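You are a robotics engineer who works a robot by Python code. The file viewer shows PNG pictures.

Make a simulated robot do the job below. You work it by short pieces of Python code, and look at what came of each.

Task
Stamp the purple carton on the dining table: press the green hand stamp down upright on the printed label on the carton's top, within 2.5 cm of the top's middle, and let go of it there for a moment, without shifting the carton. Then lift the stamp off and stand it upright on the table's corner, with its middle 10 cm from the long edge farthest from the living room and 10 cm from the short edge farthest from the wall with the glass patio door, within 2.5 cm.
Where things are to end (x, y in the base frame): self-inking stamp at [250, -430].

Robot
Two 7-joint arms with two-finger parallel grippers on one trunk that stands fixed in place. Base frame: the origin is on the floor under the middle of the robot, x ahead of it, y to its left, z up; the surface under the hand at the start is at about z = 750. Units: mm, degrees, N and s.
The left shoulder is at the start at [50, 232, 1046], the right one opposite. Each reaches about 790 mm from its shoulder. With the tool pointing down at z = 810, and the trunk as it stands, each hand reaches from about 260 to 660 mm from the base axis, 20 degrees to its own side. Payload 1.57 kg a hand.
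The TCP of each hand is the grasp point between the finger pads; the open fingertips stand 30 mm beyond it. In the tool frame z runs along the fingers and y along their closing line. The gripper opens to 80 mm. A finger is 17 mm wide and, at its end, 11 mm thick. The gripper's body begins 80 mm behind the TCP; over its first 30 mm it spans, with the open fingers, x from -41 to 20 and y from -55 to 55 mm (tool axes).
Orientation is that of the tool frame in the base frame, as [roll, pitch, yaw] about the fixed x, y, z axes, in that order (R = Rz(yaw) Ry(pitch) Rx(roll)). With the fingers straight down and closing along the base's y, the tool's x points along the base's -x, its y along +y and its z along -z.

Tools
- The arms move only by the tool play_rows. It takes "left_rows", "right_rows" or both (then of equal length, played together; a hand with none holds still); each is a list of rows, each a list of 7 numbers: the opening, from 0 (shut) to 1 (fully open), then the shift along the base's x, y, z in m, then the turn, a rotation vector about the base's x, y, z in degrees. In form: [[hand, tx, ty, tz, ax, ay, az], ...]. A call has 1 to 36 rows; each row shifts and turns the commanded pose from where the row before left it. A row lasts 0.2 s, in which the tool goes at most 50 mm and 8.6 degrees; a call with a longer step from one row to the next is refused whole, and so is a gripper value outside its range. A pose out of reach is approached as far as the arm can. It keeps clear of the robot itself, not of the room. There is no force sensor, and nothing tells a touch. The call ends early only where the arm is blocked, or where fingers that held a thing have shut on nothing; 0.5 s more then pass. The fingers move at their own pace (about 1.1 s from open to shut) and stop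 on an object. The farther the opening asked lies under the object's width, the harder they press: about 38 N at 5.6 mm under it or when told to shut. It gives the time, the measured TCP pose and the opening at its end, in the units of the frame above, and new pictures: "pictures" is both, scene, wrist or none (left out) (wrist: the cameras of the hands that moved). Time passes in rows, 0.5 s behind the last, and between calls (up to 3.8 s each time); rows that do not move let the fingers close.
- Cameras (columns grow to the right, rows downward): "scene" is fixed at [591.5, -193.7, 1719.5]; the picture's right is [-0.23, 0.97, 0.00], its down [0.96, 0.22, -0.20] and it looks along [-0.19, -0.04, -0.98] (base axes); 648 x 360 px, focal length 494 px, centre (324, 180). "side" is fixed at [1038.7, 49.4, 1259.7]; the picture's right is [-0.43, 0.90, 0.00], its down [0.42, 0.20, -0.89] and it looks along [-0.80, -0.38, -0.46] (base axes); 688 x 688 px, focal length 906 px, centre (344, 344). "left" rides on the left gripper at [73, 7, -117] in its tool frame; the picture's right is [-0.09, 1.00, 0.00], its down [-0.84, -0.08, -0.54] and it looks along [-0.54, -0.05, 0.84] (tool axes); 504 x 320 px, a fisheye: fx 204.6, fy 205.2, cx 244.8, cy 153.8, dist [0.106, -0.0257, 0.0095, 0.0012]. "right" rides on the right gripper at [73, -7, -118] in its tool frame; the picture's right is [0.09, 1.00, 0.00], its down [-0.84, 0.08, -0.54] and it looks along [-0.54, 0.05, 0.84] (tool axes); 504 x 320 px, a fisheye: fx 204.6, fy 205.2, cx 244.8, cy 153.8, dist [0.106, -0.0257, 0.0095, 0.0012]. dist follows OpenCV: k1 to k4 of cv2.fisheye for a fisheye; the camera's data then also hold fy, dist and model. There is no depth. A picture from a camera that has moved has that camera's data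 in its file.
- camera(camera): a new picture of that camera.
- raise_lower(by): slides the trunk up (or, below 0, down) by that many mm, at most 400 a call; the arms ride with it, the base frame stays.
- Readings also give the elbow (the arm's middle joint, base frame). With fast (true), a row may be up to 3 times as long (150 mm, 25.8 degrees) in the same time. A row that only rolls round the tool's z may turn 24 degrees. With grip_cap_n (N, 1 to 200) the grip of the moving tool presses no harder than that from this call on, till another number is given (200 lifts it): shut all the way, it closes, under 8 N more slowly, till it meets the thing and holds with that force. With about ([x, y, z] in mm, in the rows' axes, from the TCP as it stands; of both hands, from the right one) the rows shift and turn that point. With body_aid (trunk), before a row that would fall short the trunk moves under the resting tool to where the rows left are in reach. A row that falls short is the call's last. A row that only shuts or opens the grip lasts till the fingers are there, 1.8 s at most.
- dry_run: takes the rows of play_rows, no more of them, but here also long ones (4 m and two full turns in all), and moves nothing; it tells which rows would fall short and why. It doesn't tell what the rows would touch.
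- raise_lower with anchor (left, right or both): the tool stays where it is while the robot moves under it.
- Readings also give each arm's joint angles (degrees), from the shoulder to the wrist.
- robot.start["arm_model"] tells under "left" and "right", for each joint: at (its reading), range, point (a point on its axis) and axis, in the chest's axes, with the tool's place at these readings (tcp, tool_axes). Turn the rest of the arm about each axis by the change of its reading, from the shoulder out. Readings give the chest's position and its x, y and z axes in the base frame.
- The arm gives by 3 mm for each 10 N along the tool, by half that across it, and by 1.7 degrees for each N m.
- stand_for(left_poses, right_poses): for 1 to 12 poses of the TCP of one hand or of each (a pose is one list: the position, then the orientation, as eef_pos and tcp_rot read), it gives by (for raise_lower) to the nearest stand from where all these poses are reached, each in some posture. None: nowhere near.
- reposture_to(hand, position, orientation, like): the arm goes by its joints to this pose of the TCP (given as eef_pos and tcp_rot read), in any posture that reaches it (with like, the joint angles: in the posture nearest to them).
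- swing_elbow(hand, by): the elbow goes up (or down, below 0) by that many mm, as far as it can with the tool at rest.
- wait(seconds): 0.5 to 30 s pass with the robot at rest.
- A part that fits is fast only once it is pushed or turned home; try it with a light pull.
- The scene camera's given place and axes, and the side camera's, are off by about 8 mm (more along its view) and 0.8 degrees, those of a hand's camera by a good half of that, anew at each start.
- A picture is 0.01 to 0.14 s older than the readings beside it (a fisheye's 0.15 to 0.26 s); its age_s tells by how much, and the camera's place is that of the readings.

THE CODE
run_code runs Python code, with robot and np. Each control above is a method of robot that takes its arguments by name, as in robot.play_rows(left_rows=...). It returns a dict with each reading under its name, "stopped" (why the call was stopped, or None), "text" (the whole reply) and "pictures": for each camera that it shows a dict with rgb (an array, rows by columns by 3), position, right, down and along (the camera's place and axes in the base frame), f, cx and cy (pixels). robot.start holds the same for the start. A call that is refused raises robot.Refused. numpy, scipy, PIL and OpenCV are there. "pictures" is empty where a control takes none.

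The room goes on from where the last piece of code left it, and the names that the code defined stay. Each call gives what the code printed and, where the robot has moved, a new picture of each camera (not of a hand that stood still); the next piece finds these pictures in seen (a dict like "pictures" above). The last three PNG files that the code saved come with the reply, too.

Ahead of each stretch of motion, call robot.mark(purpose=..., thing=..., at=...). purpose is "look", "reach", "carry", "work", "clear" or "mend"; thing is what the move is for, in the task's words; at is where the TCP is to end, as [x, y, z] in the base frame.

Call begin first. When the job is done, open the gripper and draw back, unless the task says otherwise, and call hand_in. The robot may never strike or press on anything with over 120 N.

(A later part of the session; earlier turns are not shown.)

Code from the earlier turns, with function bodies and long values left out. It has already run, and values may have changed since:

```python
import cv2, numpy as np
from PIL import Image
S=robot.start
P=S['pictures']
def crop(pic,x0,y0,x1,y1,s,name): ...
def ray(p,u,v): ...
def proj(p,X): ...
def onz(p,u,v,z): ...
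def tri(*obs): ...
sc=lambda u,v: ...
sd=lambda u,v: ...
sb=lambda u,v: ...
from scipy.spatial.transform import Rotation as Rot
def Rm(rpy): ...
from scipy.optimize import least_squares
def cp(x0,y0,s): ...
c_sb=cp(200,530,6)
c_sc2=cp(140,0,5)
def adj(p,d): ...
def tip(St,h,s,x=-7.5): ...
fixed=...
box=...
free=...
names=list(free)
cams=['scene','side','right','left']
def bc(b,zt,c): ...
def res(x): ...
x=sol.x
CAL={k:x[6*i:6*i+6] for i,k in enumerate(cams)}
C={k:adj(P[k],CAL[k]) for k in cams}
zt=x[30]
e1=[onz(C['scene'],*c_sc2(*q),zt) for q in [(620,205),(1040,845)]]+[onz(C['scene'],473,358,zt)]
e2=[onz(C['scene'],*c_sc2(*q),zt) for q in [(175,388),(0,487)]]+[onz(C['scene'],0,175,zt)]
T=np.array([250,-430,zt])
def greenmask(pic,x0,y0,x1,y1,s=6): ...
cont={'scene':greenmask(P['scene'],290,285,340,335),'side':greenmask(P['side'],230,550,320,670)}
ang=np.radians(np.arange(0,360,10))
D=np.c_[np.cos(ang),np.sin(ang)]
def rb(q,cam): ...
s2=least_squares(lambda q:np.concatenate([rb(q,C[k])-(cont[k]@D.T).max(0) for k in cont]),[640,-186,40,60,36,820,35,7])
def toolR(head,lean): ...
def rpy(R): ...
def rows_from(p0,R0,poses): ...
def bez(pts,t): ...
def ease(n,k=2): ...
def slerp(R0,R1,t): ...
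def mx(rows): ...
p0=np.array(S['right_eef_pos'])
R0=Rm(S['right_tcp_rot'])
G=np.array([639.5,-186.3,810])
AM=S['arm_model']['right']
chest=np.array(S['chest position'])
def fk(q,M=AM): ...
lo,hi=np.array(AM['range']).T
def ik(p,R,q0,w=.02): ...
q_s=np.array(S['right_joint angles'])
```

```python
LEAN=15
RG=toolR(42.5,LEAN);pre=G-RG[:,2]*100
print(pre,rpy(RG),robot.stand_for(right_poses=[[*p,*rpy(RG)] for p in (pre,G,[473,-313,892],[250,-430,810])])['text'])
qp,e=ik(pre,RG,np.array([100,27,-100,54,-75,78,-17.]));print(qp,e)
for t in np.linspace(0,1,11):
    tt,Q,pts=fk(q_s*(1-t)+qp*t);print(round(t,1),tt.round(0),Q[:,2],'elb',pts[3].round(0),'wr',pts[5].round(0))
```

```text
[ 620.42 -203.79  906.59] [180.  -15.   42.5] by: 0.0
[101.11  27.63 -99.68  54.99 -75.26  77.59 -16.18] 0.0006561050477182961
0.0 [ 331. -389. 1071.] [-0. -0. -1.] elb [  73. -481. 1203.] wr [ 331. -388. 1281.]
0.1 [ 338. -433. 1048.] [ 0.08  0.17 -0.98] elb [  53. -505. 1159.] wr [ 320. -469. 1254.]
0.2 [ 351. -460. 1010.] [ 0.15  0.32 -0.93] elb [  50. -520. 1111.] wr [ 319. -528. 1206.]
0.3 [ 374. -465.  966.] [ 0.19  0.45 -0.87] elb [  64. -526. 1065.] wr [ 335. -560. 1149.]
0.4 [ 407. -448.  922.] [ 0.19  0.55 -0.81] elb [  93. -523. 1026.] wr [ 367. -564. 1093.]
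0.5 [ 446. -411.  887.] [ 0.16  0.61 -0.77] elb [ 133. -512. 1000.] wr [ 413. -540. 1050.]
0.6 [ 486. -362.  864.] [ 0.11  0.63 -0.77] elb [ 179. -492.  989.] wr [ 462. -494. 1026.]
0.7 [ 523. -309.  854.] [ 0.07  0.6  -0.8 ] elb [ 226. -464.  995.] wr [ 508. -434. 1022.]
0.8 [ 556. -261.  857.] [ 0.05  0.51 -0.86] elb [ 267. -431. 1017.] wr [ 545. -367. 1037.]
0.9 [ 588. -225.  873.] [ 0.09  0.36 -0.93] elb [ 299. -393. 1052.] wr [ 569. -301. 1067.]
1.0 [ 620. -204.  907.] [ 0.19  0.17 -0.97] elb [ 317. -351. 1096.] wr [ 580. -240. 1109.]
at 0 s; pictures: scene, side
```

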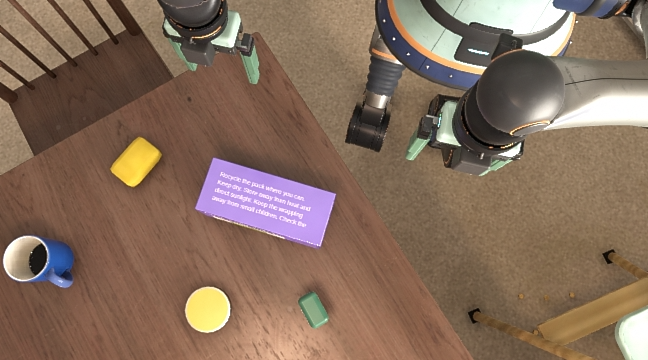

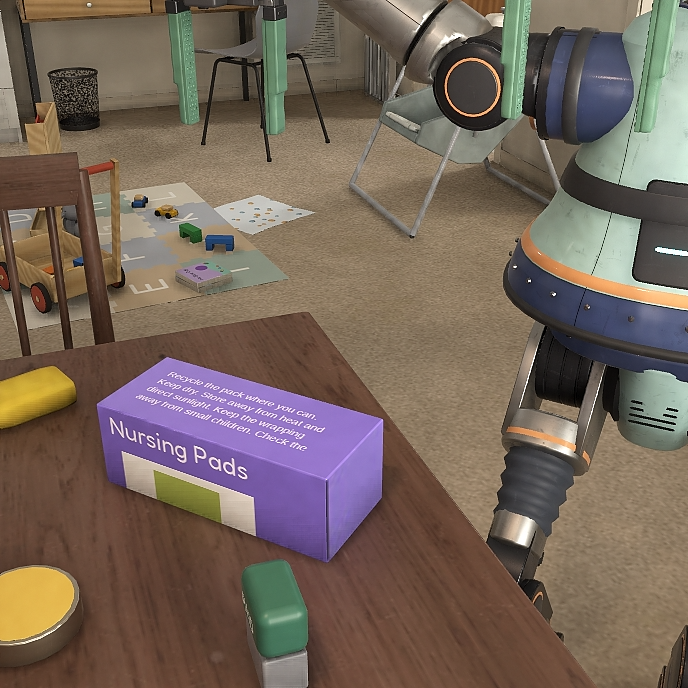

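```python
pre=G-RG[:,2]*175
print(pre,robot.stand_for(right_poses=[[*pre,*rpy(RG)]])['text'])
qp,e=ik(pre,RG,np.array([104,27,-90,54,-80,85,-17.]));print(qp,e)
for t in np.linspace(0,1,11):
    tt,Q,pts=fk(q_s*(1-t)+qp*t);print(round(t,1),tt.round(0),'lowest tip',round(min((tt+Q@[0,s*51,30])[2] for s in(-1,1))),'elb',pts[3].round(0),'wr',pts[5].round(0))
```

```text
[ 606.11 -216.9   979.04] by: 100.0
[104.89  29.43 -90.44  55.1  -79.07  88.61 -15.69] 0.0006057643902323388
0.0 [ 331. -389. 1071.] lowest tip 1041 elb [  73. -481. 1203.] wr [ 331. -388. 1281.]
0.1 [ 335. -434. 1054.] lowest tip 1015 elb [  52. -504. 1160.] wr [ 317. -467. 1261.]
0.2 [ 346. -462. 1023.] lowest tip 978 elb [  49. -519. 1113.] wr [ 313. -526. 1221.]
0.3 [ 367. -471.  985.] lowest tip 940 elb [  62. -526. 1068.] wr [ 326. -560. 1171.]
0.4 [ 399. -457.  949.] lowest tip 908 elb [  90. -524. 1031.] wr [ 357. -567. 1123.]
0.5 [ 438. -425.  921.] lowest tip 888 elb [ 130. -513. 1007.] wr [ 402. -549. 1087.]
0.6 [ 479. -380.  906.] lowest tip 881 elb [ 176. -495.  998.] wr [ 452. -508. 1070.]
0.7 [ 517. -330.  904.] lowest tip 875 elb [ 223. -469. 1007.] wr [ 500. -452. 1074.]
0.8 [ 551. -282.  916.] lowest tip 881 elb [ 263. -437. 1031.] wr [ 537. -387. 1097.]
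0.9 [ 580. -243.  940.] lowest tip 905 elb [ 293. -400. 1069.] wr [ 559. -319. 1134.]
1.0 [ 606. -217.  979.] lowest tip 950 elb [ 309. -359. 1115.] wr [ 566. -254. 1182.]
at 0 s; pictures: scene, side
```

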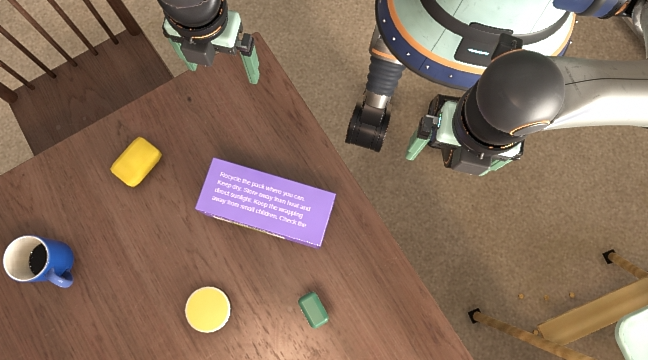

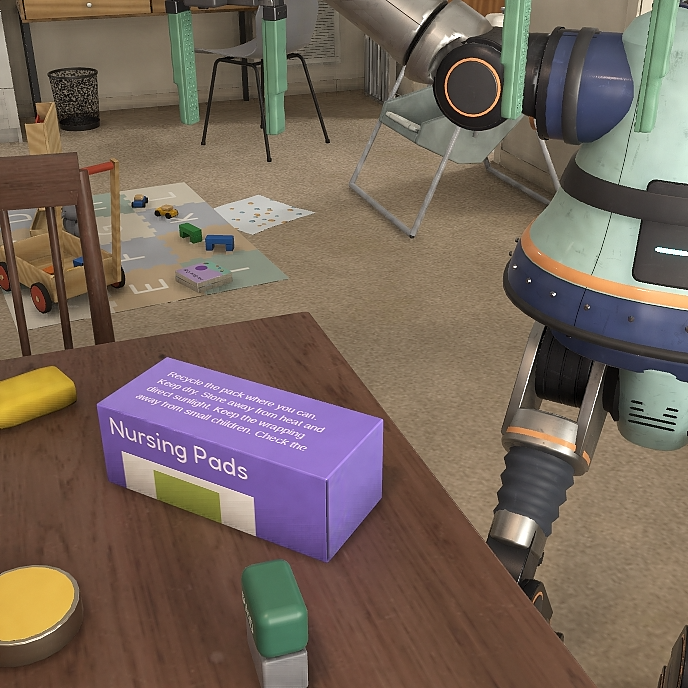

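```python
pre=np.array([598,-222,980.])
qp,e=ik(pre,RG,np.array([104,30,-90,58,-80,85,-17.]))
robot.mark(purpose="reach",thing="green hand stamp",at=G.tolist())
try:
    r=robot.reposture_to(hand='right',position=pre.tolist(),orientation=rpy(RG).tolist(),like=qp.tolist());print(r['text'])
except robot.Refused as ex: print('refused',ex)
```

```text
time_s: 4.1
left_eef_pos: [406.0, -61.4, 1125.8]
left_tcp_rot: [-180.0, -0.1, -179.9]
left_opening: 79.9
left_joint angles: [123.7, -9.6, -78.6, 48.2, -66.7, 114.9, -113.6]
left_elbow: [286.4, 165.9, 1210.1]
right_eef_pos: [597.9, -223.0, 980.8]
right_tcp_rot: [-179.9, -15.0, 42.5]
right_opening: 79.8
right_joint angles: [104.8, 31.3, -89.5, 57.7, -79.6, 89.2, -14.9]
right_elbow: [301.7, -368.4, 1115.3]
trunk travel left (down, up): [-215.0, 228.0]
chest position: [1.6, 0.4, 1046.8]
chest axes: [[1.0, 0.0, 0.0001], [0.0, 1.0, 0.0001], [-0.0001, -0.0001, 1.0]]
at 4 s; pictures: scene, right, side
```

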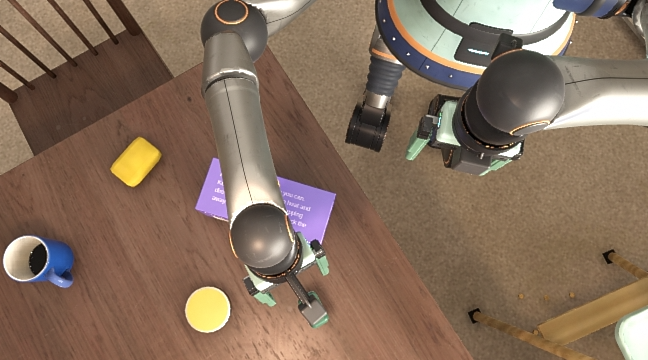

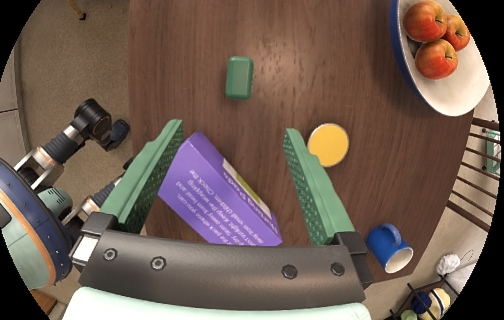

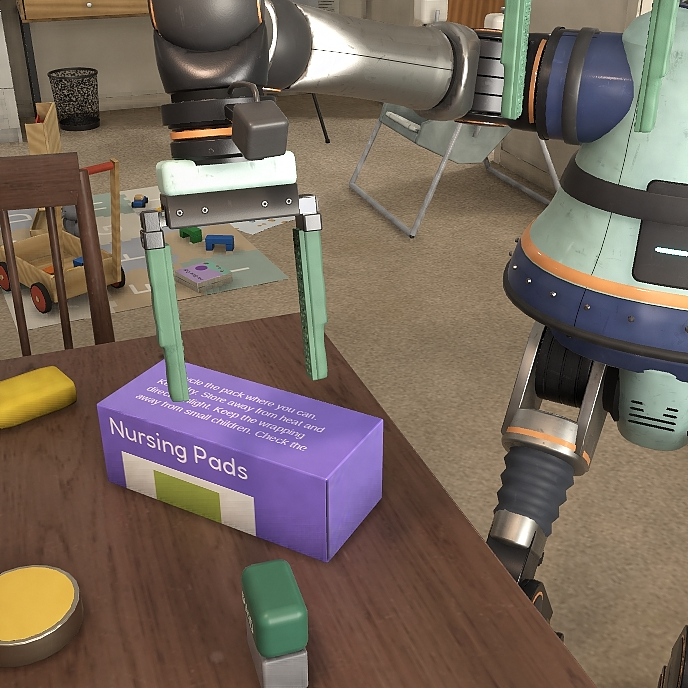

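```python
S1=r;P1=dict(seen)
Cr=adj(P1['right'],CAL['right'])
cont['right']=greenmask(P1['right'],215,45,265,110)
print((rb(s2.x,Cr)-(cont['right']@D.T).max(0))[::3])
CC={'scene':C['scene'],'side':C['side'],'right':Cr}
s3=least_squares(lambda q:np.concatenate([rb(q,CC[k])-(cont[k]@D.T).max(0) for k in cont]),s2.x);print(s3.x,np.abs(s3.fun).max())
for s in(-1,1): print(proj(C['side'],tip(S1,'right',s,7.5)))
for c in[(1,1,1),(1,1,0),(-1,1,1),(1,-1,0)]: print(c,proj(Cr,bc(x[24:30],zt,c)))
crop(P1['side'],150,340,350,420,5,'a.png');crop(P1['right'],140,40,360,260,4,'b.png')
def cur(r): return np.array(r['right_eef_pos']),Rm(r['right_tcp_rot'])
p,R=cur(r)
print(robot.dry_run(right_rows=rows_from(p,R,[(.85,G,RG),(.85,G+[-10,-10,60],RG),(.85,[600,-215,935],RG),(.85,[473,-313,935],RG),(.85,[473,-313,880],RG),(.85,[473,-313,935],RG),(.85,[330,-390,930],RG),(.85,[250,-430,880],RG),(.85,[250,-430,808],RG),(.85,[230,-450,930],RG)]))['text'])
```

```text
[ 0.73  1.99  2.85  2.97  2.48  1.21 -0.68 -1.64 -2.73 -3.23 -2.45 -0.97]
[ 642.11 -184.15   42.49   57.95   34.47  824.14   41.57    8.12] 1.742669635866605
[317.81 377.08]
[181.33 399.42]
(1, 1, 1) [189.05 142.41]
(1, 1, 0) [199.57 130.72]
(-1, 1, 1) [145.37 181.07]
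(1, -1, 0) [274.38 215.41]
every row is in reach
at 4 s; pictures: scene, side, a.png, b.png
```

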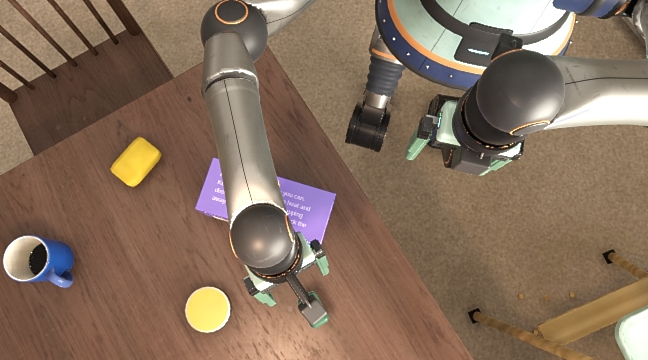

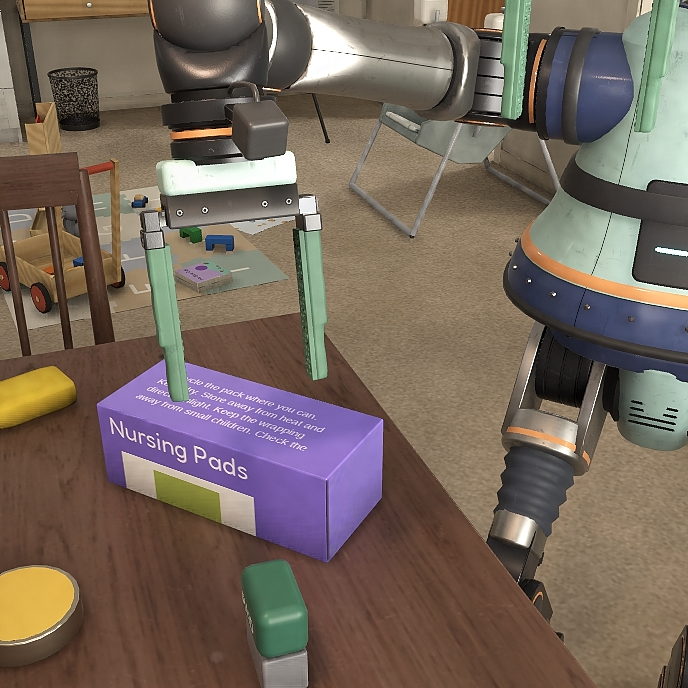

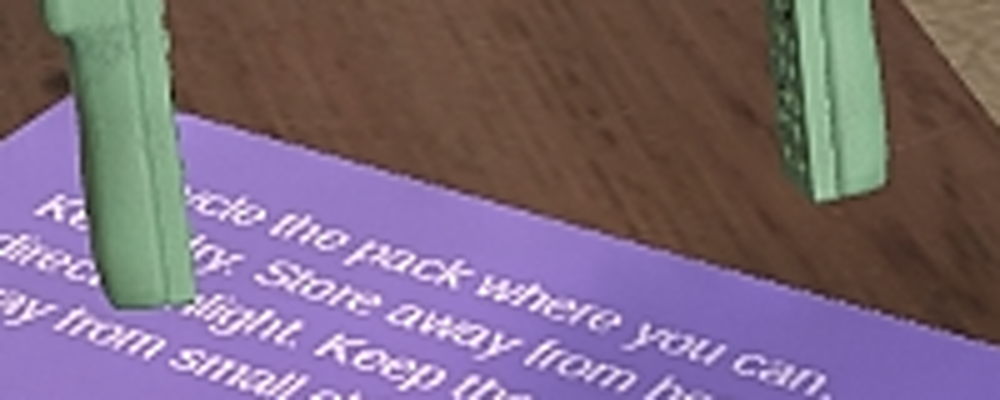

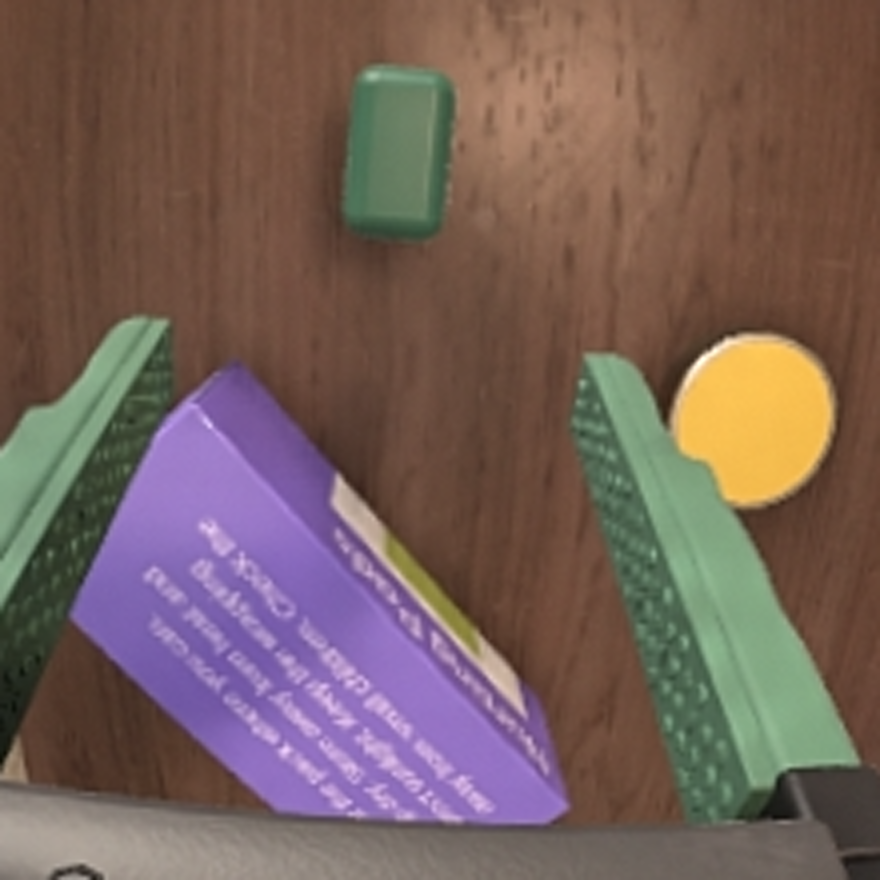

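```python
c_r1=cp(140,40,4);c_s1=cp(150,340,5)
VIEW={'scene':('scene',P['scene']),'side':('side',P['side']),'right':('right',P['right']),'left':('left',P['left']),'r1':('right',P1['right'])}
fixed2=fixed+[('side',tip(S1,'right',-1,7.5),c_s1(850,195)),('side',tip(S1,'right',1,7.5),c_s1(152,306)),('r1',tip(S1,'right',-1,7.5),c_r1(143,317)),('r1',tip(S1,'right',1,7.5),c_r1(610,354))]
box2=box+[('r1',(1,1,1),c_r1(194,401)),('r1',(1,1,0),c_r1(237,361)),('r1',(1,-1,0),c_r1(535,699)),('r1',(1,-1,1),c_r1(570,809))]
free2={k:list(v) for k,v in free.items()};free2['spot'].append(('r1',c_r1(486,215)));free2['tin'].append(('r1',c_r1(755,420)));free2['stamp'].append(('r1',c_r1(399,150)))
def res2(x):
    cal={k:x[6*i:6*i+6] for i,k in enumerate(cams)}
    Cc={k:adj(v[1],cal[v[0]]) for k,v in VIEW.items()}
    r=[]
    for i,k in enumerate(cams):
        f=1 if i<2 else .6
        r+=list(x[6*i:6*i+6]/(f*np.array([5,5,9,.5,.5,.5])))
    b=x[24:30];zt=x[30];r.append((zt-750)/4)
    for k,X,uv in fixed2: r+=list((proj(Cc[k],X)-uv)/1.2)
    for k,c,uv in box2: r+=list((proj(Cc[k],bc(b,zt,c))-uv)/.6)
    for j,n in enumerate(names):
        X=x[31+3*j:34+3*j]
        for k,uv in free2[n]: r+=list((proj(Cc[k],X)-uv)/(1.5 if n in('stamp','corner') else .6))
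        if n in('knot','corner','spot'): r.append((X[2]-zt)/.5)
    return np.array(r)
sol=least_squares(res2,x);x=sol.x;zt=x[30]
print(x[:24].reshape(4,6));print('box',x[24:31]);print(x[31:].reshape(-1,3),sol.cost)
CAL={k:x[6*i:6*i+6] for i,k in enumerate(cams)};C={k:adj(P[k],CAL[k]) for k in cams}
CC={'scene':C['scene'],'side':C['side'],'right':adj(P1['right'],CAL['right'])}
s3=least_squares(lambda q:np.concatenate([rb(q,CC[k])-(cont[k]@D.T).max(0) for k in cont]),s2.x);print(s3.x,np.abs(s3.fun).max())
```

```text
[[ 1.82 -2.32  2.14 -0.07  0.93 -0.01]
 [ 6.3   6.97 -4.52 -0.23  0.08  0.47]
 [ 6.91  0.96  1.41  0.25  0.67  0.04]
 [-1.32 -0.68  6.62 -0.08 -0.02  0.3 ]]
box [ 474.19 -312.2    -3.81   97.84  234.05   84.54  749.12]
[[ 292.06 -529.37  749.09]
 [ 113.94 -428.99  749.08]
 [ 654.09 -227.9   749.28]
 [ 687.38 -376.68  766.67]
 [ 641.16 -185.15  821.49]] 30.960164860404436
[ 641.24 -185.08   42.64   57.56   34.28  824.13   41.4     7.83] 1.3396591130357365
at 4 s; pictures: none, as the robot has not moved
```

```python
G=np.array([639.7,-186.5,811.])
p,R=cur(r)
poses=[(1-.25*t,bez([p,G-RG[:,2]*90,G],t),slerp(R,RG,t)) for t in ease(8,3)]
poses+=[(.75,G,RG),(0,G,RG)]
rows=rows_from(p,R,poses);print(mx(rows))
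robot.mark(purpose="reach",thing="green hand stamp",at=G.tolist())
r=robot.play_rows(right_rows=rows);print(r['text'])
```

```text
(10, np.float64(35.7735381379124), np.float64(0.020000000000001173))
time_s: 6.8
left_eef_pos: [406.0, -61.3, 1125.7]
left_tcp_rot: [-180.0, -0.1, -179.9]
left_opening: 79.9
left_joint angles: [123.7, -9.5, -78.6, 48.2, -66.7, 114.9, -113.6]
left_elbow: [286.4, 165.9, 1210.1]
right_eef_pos: [640.5, -185.0, 812.3]
right_tcp_rot: [179.8, -15.0, 42.8]
right_opening: 35.2
right_joint angles: [87.5, 20.7, -92.2, 44.4, -84.6, 72.0, -19.9]
right_elbow: [330.4, -318.6, 1035.5]
right joints allow a turn about the tool's z of: [190.0, -150.0]
trunk travel left (down, up): [-215.0, 228.0]
chest position: [1.6, 0.4, 1046.9]
chest axes: [[1.0, 0.0, 0.0], [0.0, 1.0, 0.0], [0.0, 0.0, 1.0]]
at 7 s; pictures: scene, right, side
```

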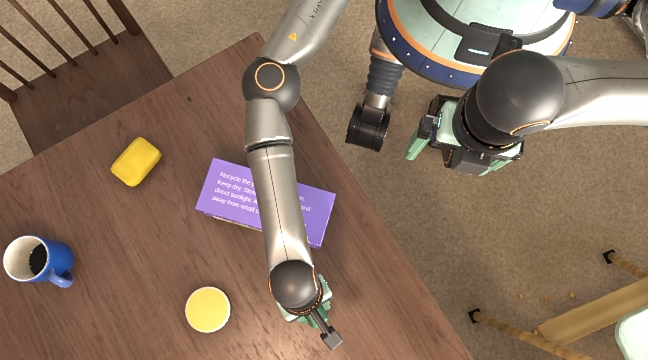

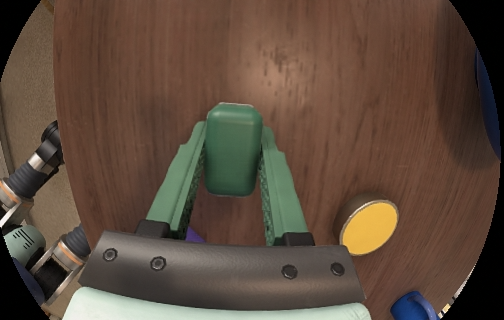

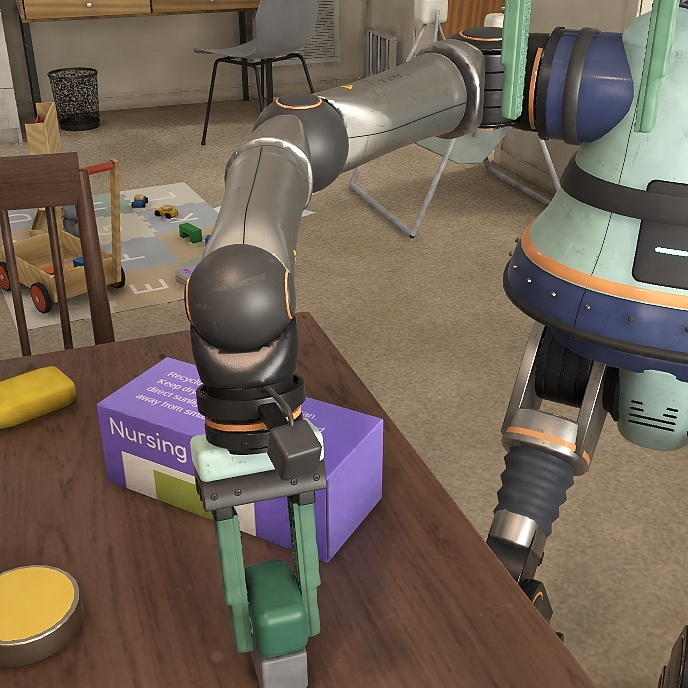

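```python
S2=r;P2=dict(seen)
p,R=cur(r);zg=p[2]
def spline(pts,ts):
    from scipy.interpolate import BSpline
    pts=np.array(pts,float);n=len(pts);k=2
    kn=np.r_[[0]*k,np.linspace(0,1,n-k+1),[1]*k];c=BSpline(kn,pts,k)(np.linspace(0,1,500))
    s=np.r_[0,np.cumsum(np.linalg.norm(np.diff(c,axis=0),axis=1))];s/=s[-1]
    return np.array([np.interp(ts,s,c[:,i]) for i in range(3)]).T
B=np.array([473.3,-312.6,zg+84.6+2])
path=spline([p,[p[0]-4,p[1]-3,950],[B[0],B[1],960],B],ease(14,4));print(path)
rows=rows_from(p,R,[(0,q,R) for q in path]);print(mx(rows))
robot.mark(purpose="carry",thing="green hand stamp",at=B.tolist())
r=robot.play_rows(right_rows=rows);print(r['text'])
```

```text
[[ 640.26 -185.18  818.96]
 [ 639.46 -185.79  832.26]
 [ 637.36 -187.38  852.09]
 [ 632.43 -191.14  878.01]
 [ 621.66 -199.34  908.39]
 [ 604.36 -212.54  933.43]
 [ 581.15 -230.26  949.16]
 [ 555.14 -250.12  954.98]
 [ 528.66 -270.34  954.71]
 [ 502.7  -290.15  948.43]
 [ 484.52 -304.03  935.12]
 [ 475.88 -310.63  918.53]
 [ 473.56 -312.4   905.56]
 [ 473.3  -312.6   898.9 ]]
(14, np.float64(33.31986712753949), np.float64(0.0))
time_s: 9.9
left_eef_pos: [406.1, -61.4, 1125.7]
left_tcp_rot: [-180.0, -0.1, -179.9]
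left_opening: 79.9
left_joint angles: [123.8, -9.6, -78.5, 47.9, -66.7, 115.0, -113.8]
left_elbow: [288.9, 163.8, 1208.2]
right_eef_pos: [469.9, -313.7, 897.3]
right_tcp_rot: [179.8, -14.9, 42.8]
right_opening: 35.3
right_joint angles: [99.2, 66.0, -91.3, 100.2, -83.1, 81.6, -8.4]
right_elbow: [184.7, -495.8, 1069.4]
right joints allow a turn about the tool's z of: [180.0, -160.0]
trunk travel left (down, up): [-215.0, 228.0]
chest position: [-0.0, -0.1, 1046.2]
chest axes: [[1.0, 0.0, -0.0001], [0.0, 1.0, 0.0001], [0.0001, -0.0001, 1.0]]
at 10 s; pictures: scene, right, side
```

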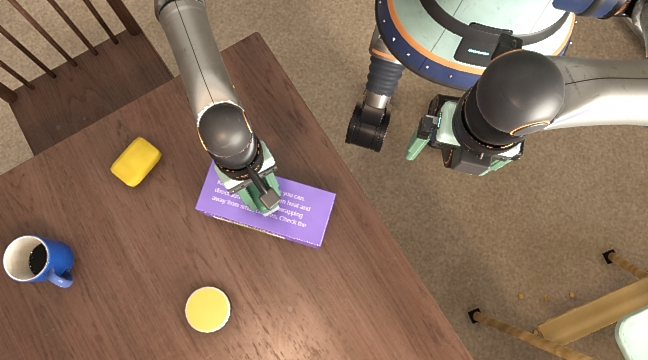

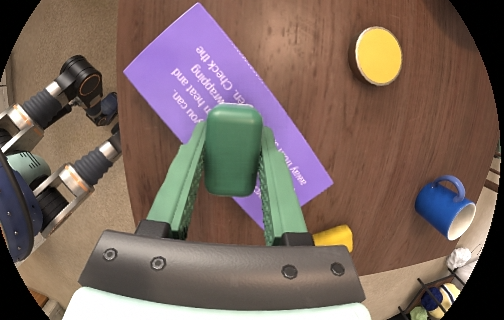

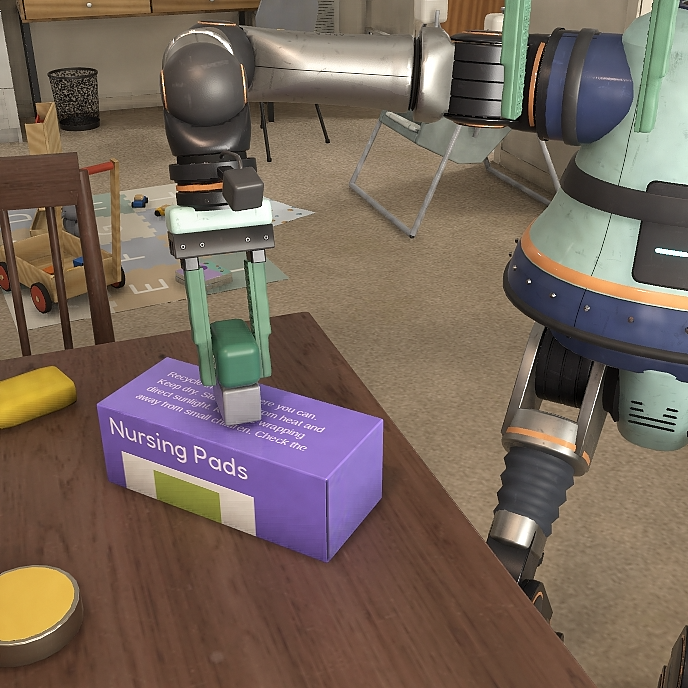

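```python
S3=r;P3=dict(seen)
p,R=cur(r)
robot.mark(purpose="work",thing="green hand stamp on the purple carton's label",at=(p+[0,0,-6]).tolist())
r=robot.play_rows(right_rows=[[0,0,0,-.002,0,0,0]]*3+[[0,0,0,0,0,0,0]],pictures='both');print(r['text'])
def side_by_side(pics,x0,y0,x1,y1,s,name):
    Image.fromarray(np.hstack([cv2.resize(q['rgb'][y0:y1,x0:x1],None,fx=s,fy=s,interpolation=cv2.INTER_CUBIC) for q in pics])).save(name)
print(r['pictures'].keys())
side_by_side([P3['side'],r['pictures']['side']],190,300,290,440,6,'a.png')
side_by_side([P3['right'],r['pictures']['right']],185,85,285,215,6,'b.png')
```

```text
time_s: 10.8
left_eef_pos: [406.7, -62.0, 1127.5]
left_tcp_rot: [-180.0, -0.1, -179.9]
left_opening: 79.9
left_joint angles: [123.8, -9.6, -78.6, 48.0, -66.7, 114.9, -113.7]
left_elbow: [285.4, 165.6, 1209.7]
right_eef_pos: [471.6, -313.5, 895.4]
right_tcp_rot: [179.7, -15.0, 42.8]
right_opening: 35.3
right_joint angles: [98.8, 65.9, -91.3, 100.1, -83.4, 81.2, -8.4]
right_elbow: [183.7, -490.8, 1067.4]
right joints allow a turn about the tool's z of: [180.0, -160.0]
trunk travel left (down, up): [-215.0, 228.0]
chest position: [0.8, 0.2, 1045.4]
chest axes: [[1.0, 0.0, 0.0008], [0.0, 1.0, -0.0004], [-0.0008, 0.0004, 1.0]]
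dict_keys(['scene', 'right'])
Traceback (most recent call last):
  File "code15", line 9, in <module>
    side_by_side([P3['side'],r['pictures']['side']],190,300,290,440,6,'a.png')
                             ~~~~~~~~~~~~~^^^^^^^^
KeyError: 'side'
at 11 s; pictures: scene, side
```

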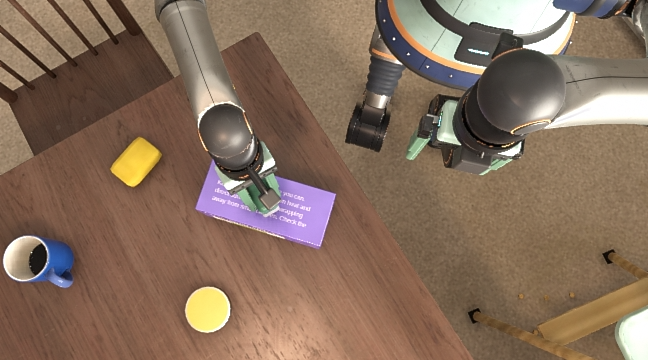

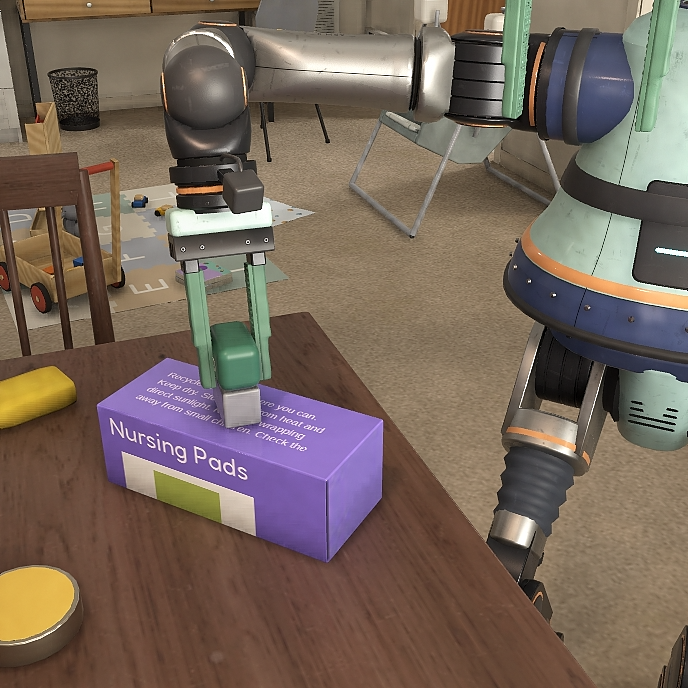

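```python
S4=r;P4=dict(seen);P4['right']=r['pictures']['right']
side_by_side([P3['side'],P4['side']],190,300,290,440,6,'a.png')
side_by_side([P3['right'],P4['right']],185,85,285,215,6,'b.png')
def shift(a,b,x0,y0,x1,y1,m=10,s=8):
    up=lambda im:cv2.resize(im,None,fx=s,fy=s,interpolation=cv2.INTER_CUBIC)
    t=up(a['rgb'][y0:y1,x0:x1]);im=up(b['rgb'][y0-m:y1+m,x0-m:x1+m])
    _,v,_,l=cv2.minMaxLoc(cv2.matchTemplate(im,t,cv2.TM_CCOEFF_NORMED));return (np.array(l)/s-m),round(v,3)
for nm,b in dict(body=(175,215,270,255),cap=(215,335,258,375),base=(226,386,256,410),carton=(110,420,215,500)).items(): print(nm,shift(P3['side'],P4['side'],*b))
print('carton vs start',shift(P['side'],P4['side'],110,420,215,500),shift(P['side'],P4['side'],300,440,380,550))
print(proj(C['side'],[473,-313,890])-proj(C['side'],[473,-313,891]))
```

```text
body (array([0.  , 2.62]), 0.987)
cap (array([0.  , 2.62]), 0.992)
base (array([2.62, 2.  ]), 0.975)
carton (array([0.  , 0.25]), 0.982)
carton vs start (array([0.  , 0.25]), 0.971) (array([0.  , 0.38]), 0.99)
[0.08 1.04]
at 11 s; pictures: a.png, b.png
```

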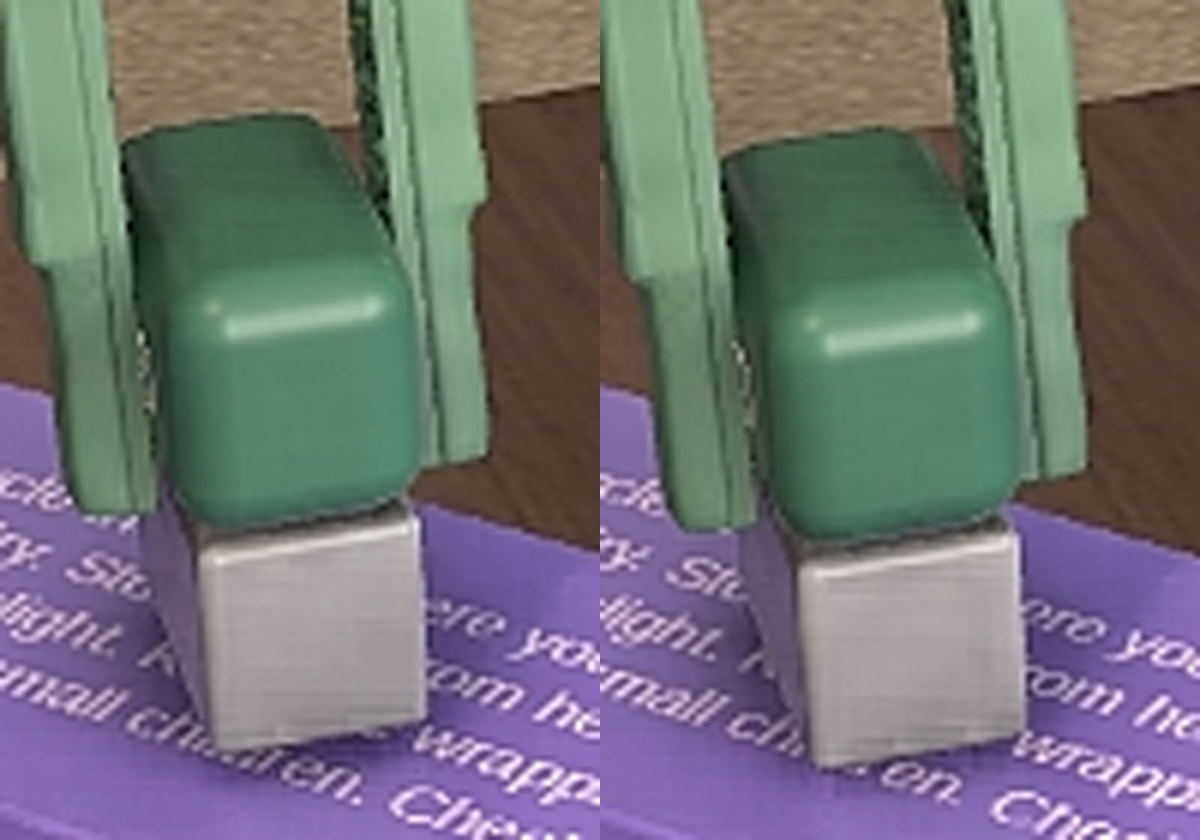

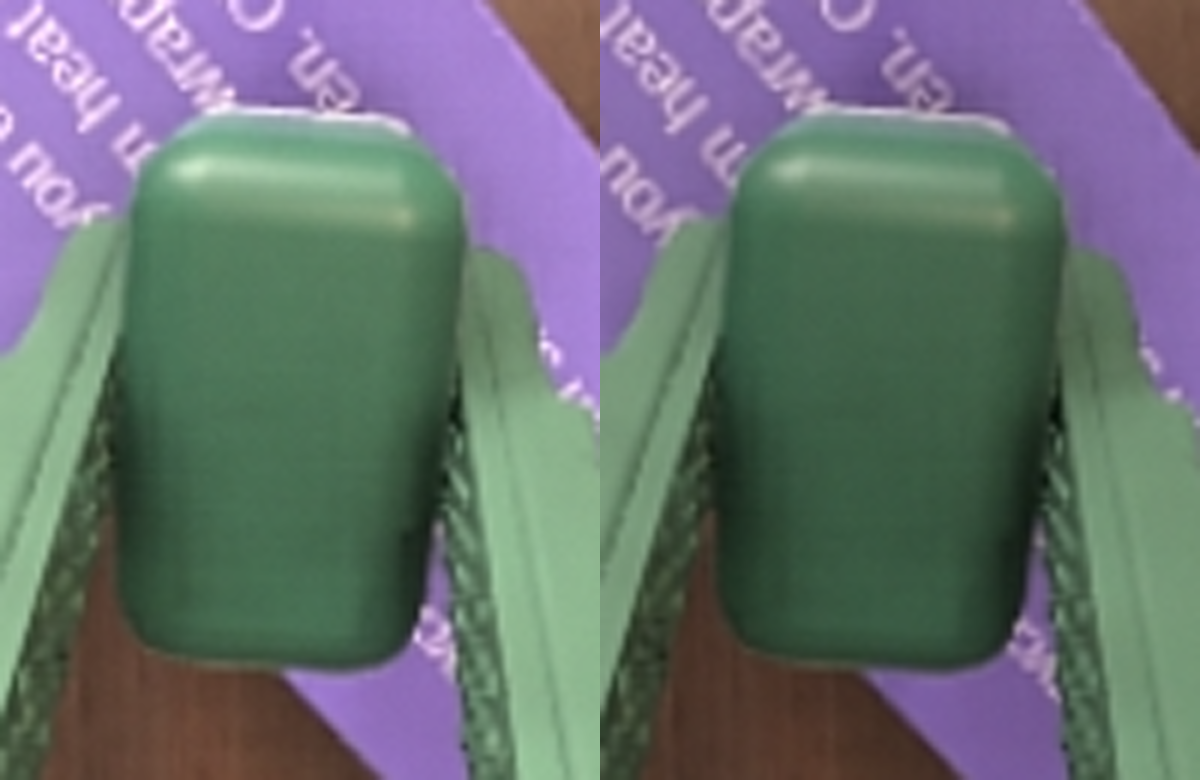

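```python
p,R=cur(r)
Z=lambda g,dz:[g,0,0,dz/1000,0,0,0]
robot.mark(purpose="work",thing="green hand stamp on the purple carton's label",at=p.tolist())
r=robot.play_rows(right_rows=[Z(0,-2.5),Z(0,0),Z(0,0),Z(0,2.7),Z(0,2.7)]);print(r['stopped'],r['right_eef_pos'])
sp=robot.camera(camera='side')['pictures']['side']
d=shift(P4['side'],sp,215,335,258,375);print('cap',d,'body',shift(P4['side'],sp,175,215,270,255))
if d[0][1]>-1.6 and r['stopped'] is None:
    robot.mark(purpose="clear",thing="green hand stamp",at=p.tolist())
    r=robot.play_rows(right_rows=[Z(.9,0)])
    r=robot.wait(seconds=2);print(r['text'])
```

```text
None [471.7, -313.2, 895.7]
cap (array([0.25, 0.  ]), 0.987) body (array([0.62, 0.  ]), 0.995)
time_s: 14.8
left_eef_pos: [406.1, -62.8, 1127.4]
left_tcp_rot: [-180.0, -0.1, -179.9]
left_opening: 79.9
left_joint angles: [123.8, -9.6, -78.5, 47.9, -66.7, 115.0, -113.8]
left_elbow: [285.3, 163.4, 1207.9]
right_eef_pos: [471.9, -311.9, 892.6]
right_tcp_rot: [-180.0, -15.1, 42.7]
right_opening: 72.6
right_joint angles: [98.5, 66.0, -91.2, 100.2, -83.1, 80.9, -8.4]
right_elbow: [186.1, -492.5, 1064.4]
trunk travel left (down, up): [-215.0, 228.0]
chest position: [-0.3, -0.4, 1045.3]
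chest axes: [[1.0, 0.0, 0.0], [0.0, 1.0, 0.0], [0.0, 0.0, 1.0]]
at 15 s; pictures: scene, right, side
```

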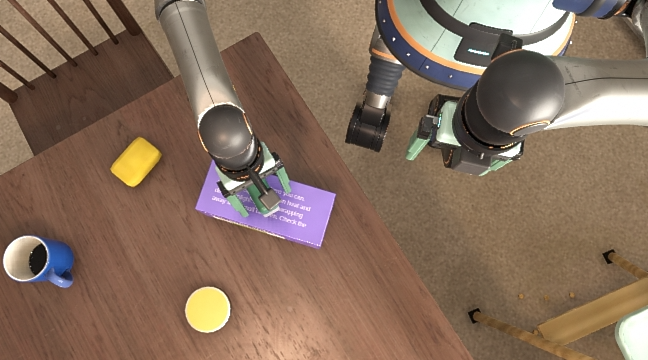

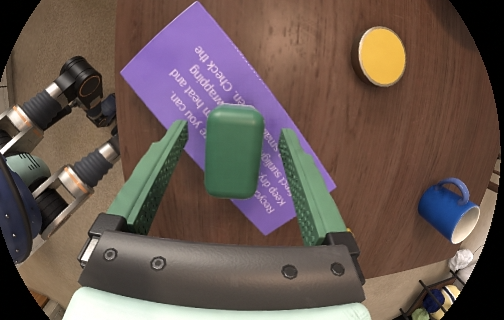

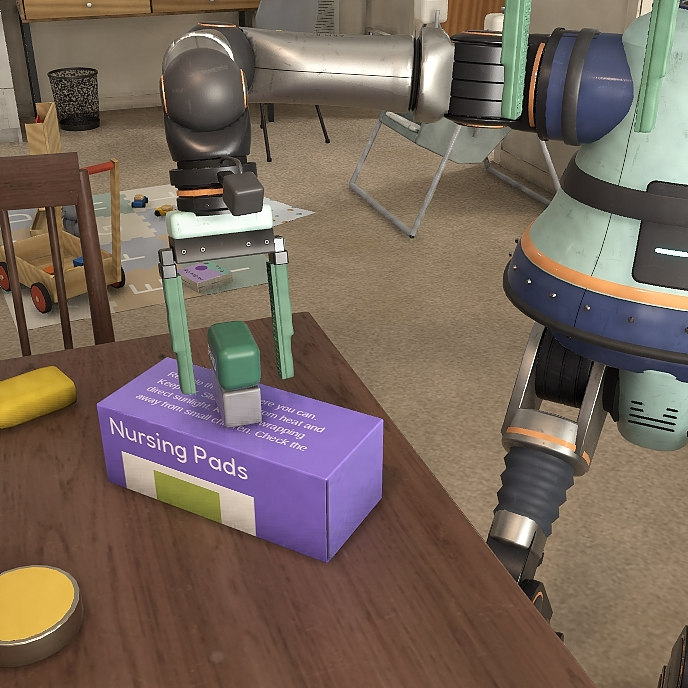

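```python
S5=r;P5=dict(seen)
print('carton vs start',shift(P['side'],P5['side'],110,420,215,500),shift(P['side'],P5['side'],300,440,380,550))
st,e=tri((C['side'],232.5,333),(adj(P5['right'],CAL['right']),234,152));print('stamp top',st,e,'carton mid',x[24:26])
print('chair post',onz(C['scene'],135,30,450))
assert np.linalg.norm(st[:2]-x[24:26])<12
p,R=cur(r)
robot.mark(purpose="reach",thing="green hand stamp",at=p.tolist())
r=robot.play_rows(right_rows=[Z(0,0)]);print(r['right_eef_pos'],r['right_opening'])
assert 30<r['right_opening']<39
p=(p+np.array(r['right_eef_pos']))/2
E=np.array([248.8,-431.1,p[2]-84.6])
path=spline([p,p+[0,0,50],[E[0],E[1],940],E],ease(15,4));print(path)
rows=rows_from(p,R,[(0,q,R) for q in path]);print(mx(rows))
robot.mark(purpose="carry",thing="green hand stamp",at=E.tolist())
r=robot.play_rows(right_rows=rows);print(r['text'])
```

```text
carton vs start (array([0., 0.]), 0.983) (array([0., 0.]), 0.997)
stamp top [ 476.9 -310.1  912.3] [0.3, 0.3] carton mid [ 474.19 -312.2 ]
chair post [  42.37 -832.76  450.  ]
[471.9, -311.9, 892.6] 35.4
[[ 471.4  -312.17  899.09]
 [ 467.12 -314.45  911.1 ]
 [ 454.44 -321.23  924.13]
 [ 433.13 -332.62  933.73]
 [ 404.82 -347.74  939.3 ]
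 [ 376.12 -363.08  941.21]
 [ 347.37 -378.43  940.67]
 [ 319.07 -393.56  935.2 ]
 [ 292.78 -407.6   922.24]
 [ 271.52 -418.96  900.52]
 [ 257.68 -426.35  872.08]
 [ 251.66 -429.57  846.94]
 [ 249.46 -430.75  827.55]
 [ 248.87 -431.06  814.52]
 [ 248.8  -431.1   808.  ]]
(15, np.float64(32.59881969072882), np.float64(0.0))
time_s: 19.1
left_eef_pos: [406.2, -62.8, 1127.3]
left_tcp_rot: [-180.0, -0.1, -179.9]
left_opening: 79.9
left_joint angles: [123.5, -9.4, -78.6, 48.6, -66.8, 114.7, -113.4]
left_elbow: [284.7, 167.8, 1211.1]
right_eef_pos: [250.8, -431.2, 810.0]
right_tcp_rot: [-180.0, -15.2, 42.7]
right_opening: 35.4
right_joint angles: [101.4, 119.4, -104.8, 128.4, -88.9, 77.0, -33.9]
right_elbow: [-73.7, -498.0, 1020.0]
right joints allow a turn about the tool's z of: [200.0, -130.0]
trunk travel left (down, up): [-215.0, 228.0]
chest position: [-0.2, 0.2, 1047.3]
chest axes: [[1.0, 0.0, -0.0001], [0.0, 1.0, 0.0], [0.0001, 0.0, 1.0]]
at 19 s; pictures: scene, right, side
```

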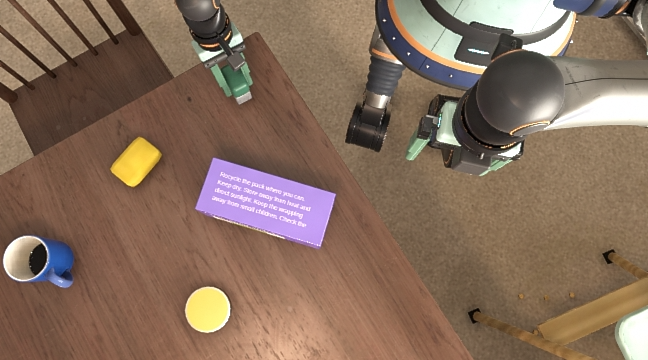

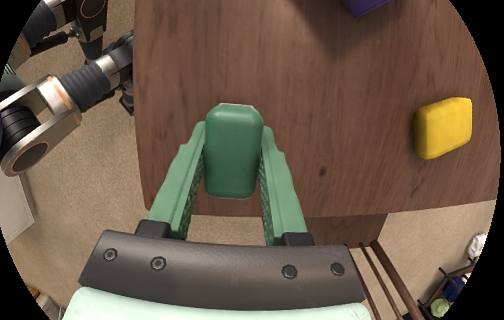

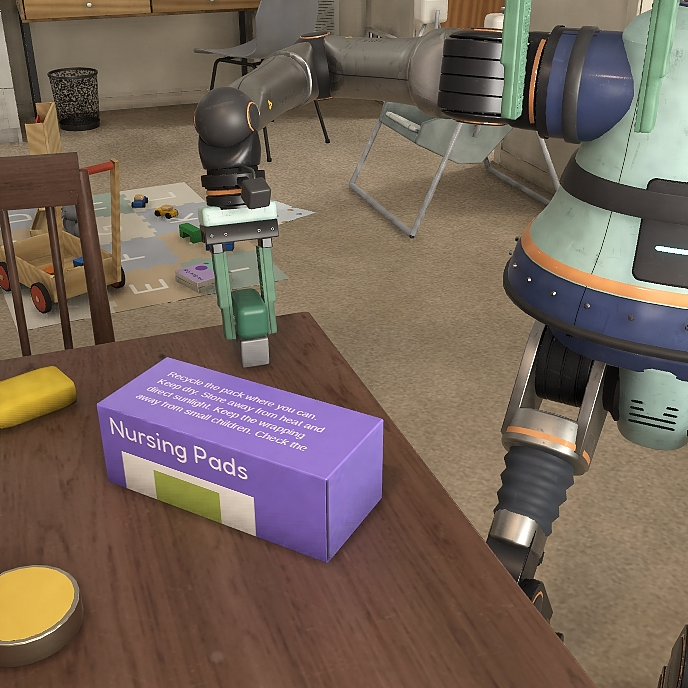

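```python
P6=dict(seen)
p,R=cur(r)
p1=p+[0,0,-1.5];U=p1+[-8,-8,150]
rows=rows_from(p,R,[(0,p1,R),(1,p1,R)]+[(1,p1+(U-p1)*t,R) for t in ease(6,2)])
dr=robot.dry_run(right_rows=rows)['text'];print(dr,mx(rows))
assert 'every row' in dr
robot.mark(purpose="clear",thing="green hand stamp",at=U.tolist())
r=robot.play_rows(right_rows=rows);print(r['text'])
```

```text
every row is in reach (8, np.float64(37.606515392947536), np.float64(0.0))
time_s: 21.8
left_eef_pos: [406.1, -63.0, 1127.3]
left_tcp_rot: [-180.0, -0.1, -179.9]
left_opening: 79.9
left_joint angles: [123.7, -9.6, -78.6, 48.1, -66.7, 114.9, -113.7]
left_elbow: [285.9, 163.7, 1207.9]
right_eef_pos: [242.0, -440.6, 957.1]
right_tcp_rot: [-180.0, -15.2, 42.6]
right_opening: 79.6
right_joint angles: [103.8, 113.7, -73.9, 123.1, -70.2, 103.8, -28.4]
right_elbow: [-47.1, -509.9, 1027.2]
right joints allow a turn about the tool's z of: [230.0, -140.0]
trunk travel left (down, up): [-215.0, 228.0]
chest position: [-0.5, -1.0, 1045.2]
chest axes: [[1.0, 0.0, -0.0001], [0.0, 1.0, 0.0001], [0.0001, -0.0001, 1.0]]
at 22 s; pictures: scene, right, side
```

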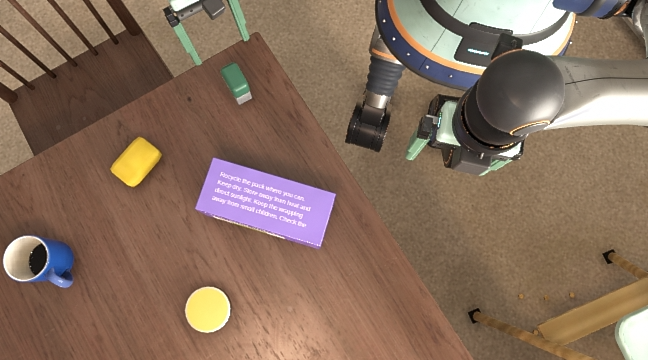

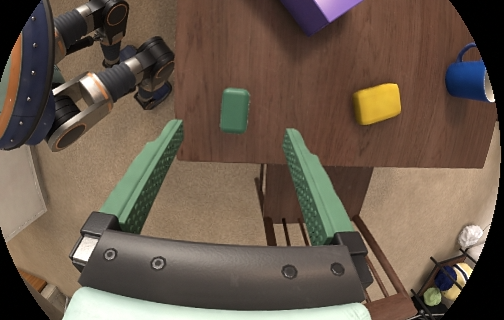

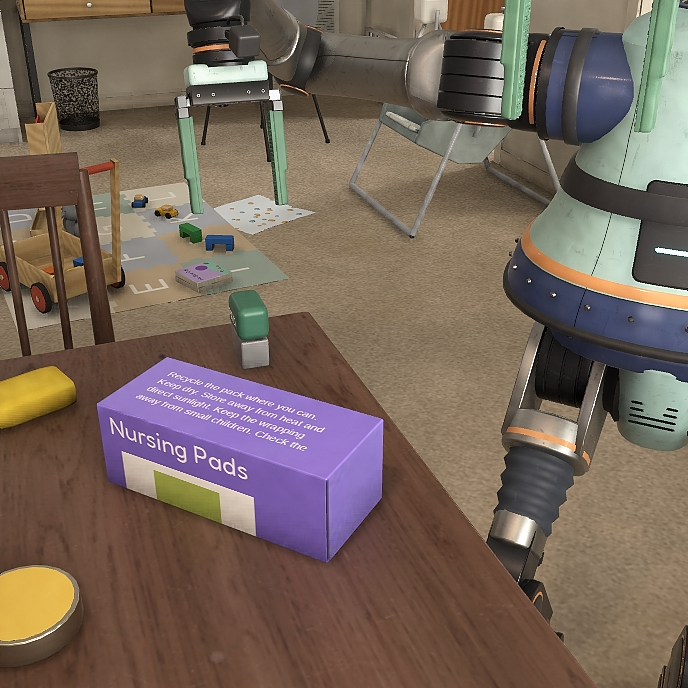

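```python
Cr=adj(seen['right'],CAL['right'])
st,e=tri((C['side'],247.5,299),(Cr,235,110),(C['scene'],233,76));print('stamp top',st,e)
for nm,ee in (('long',[(175,10),(176,115)]),('short',[(190,161),(280,164)])):
    a,b=[onz(Cr,*q,zt) for q in ee];d=(b-a)/np.linalg.norm(b-a);print(nm,abs(np.cross(d,np.r_[st[:2],zt]-a)[2]))
for nm,b in dict(carton=(195,155,338,250),soap=(108,135,165,190),tin=(182,283,235,336),mug=(12,232,80,292)).items(): print(nm,shift(P['scene'],seen['scene'],*b))
```

```text
stamp top [ 253.  -432.4  824.8] [0.5, 0.9, 1.3]
long 100.30550846207633
short 97.7209795916169
carton (array([0., 0.]), 0.999)
soap (array([0., 0.]), 1.0)
tin (array([0., 0.]), 1.0)
mug (array([0., 0.]), 1.0)
at 22 s; pictures: none, as the robot has not moved
```

Request:
hand_in()

```text
Handed in.
```

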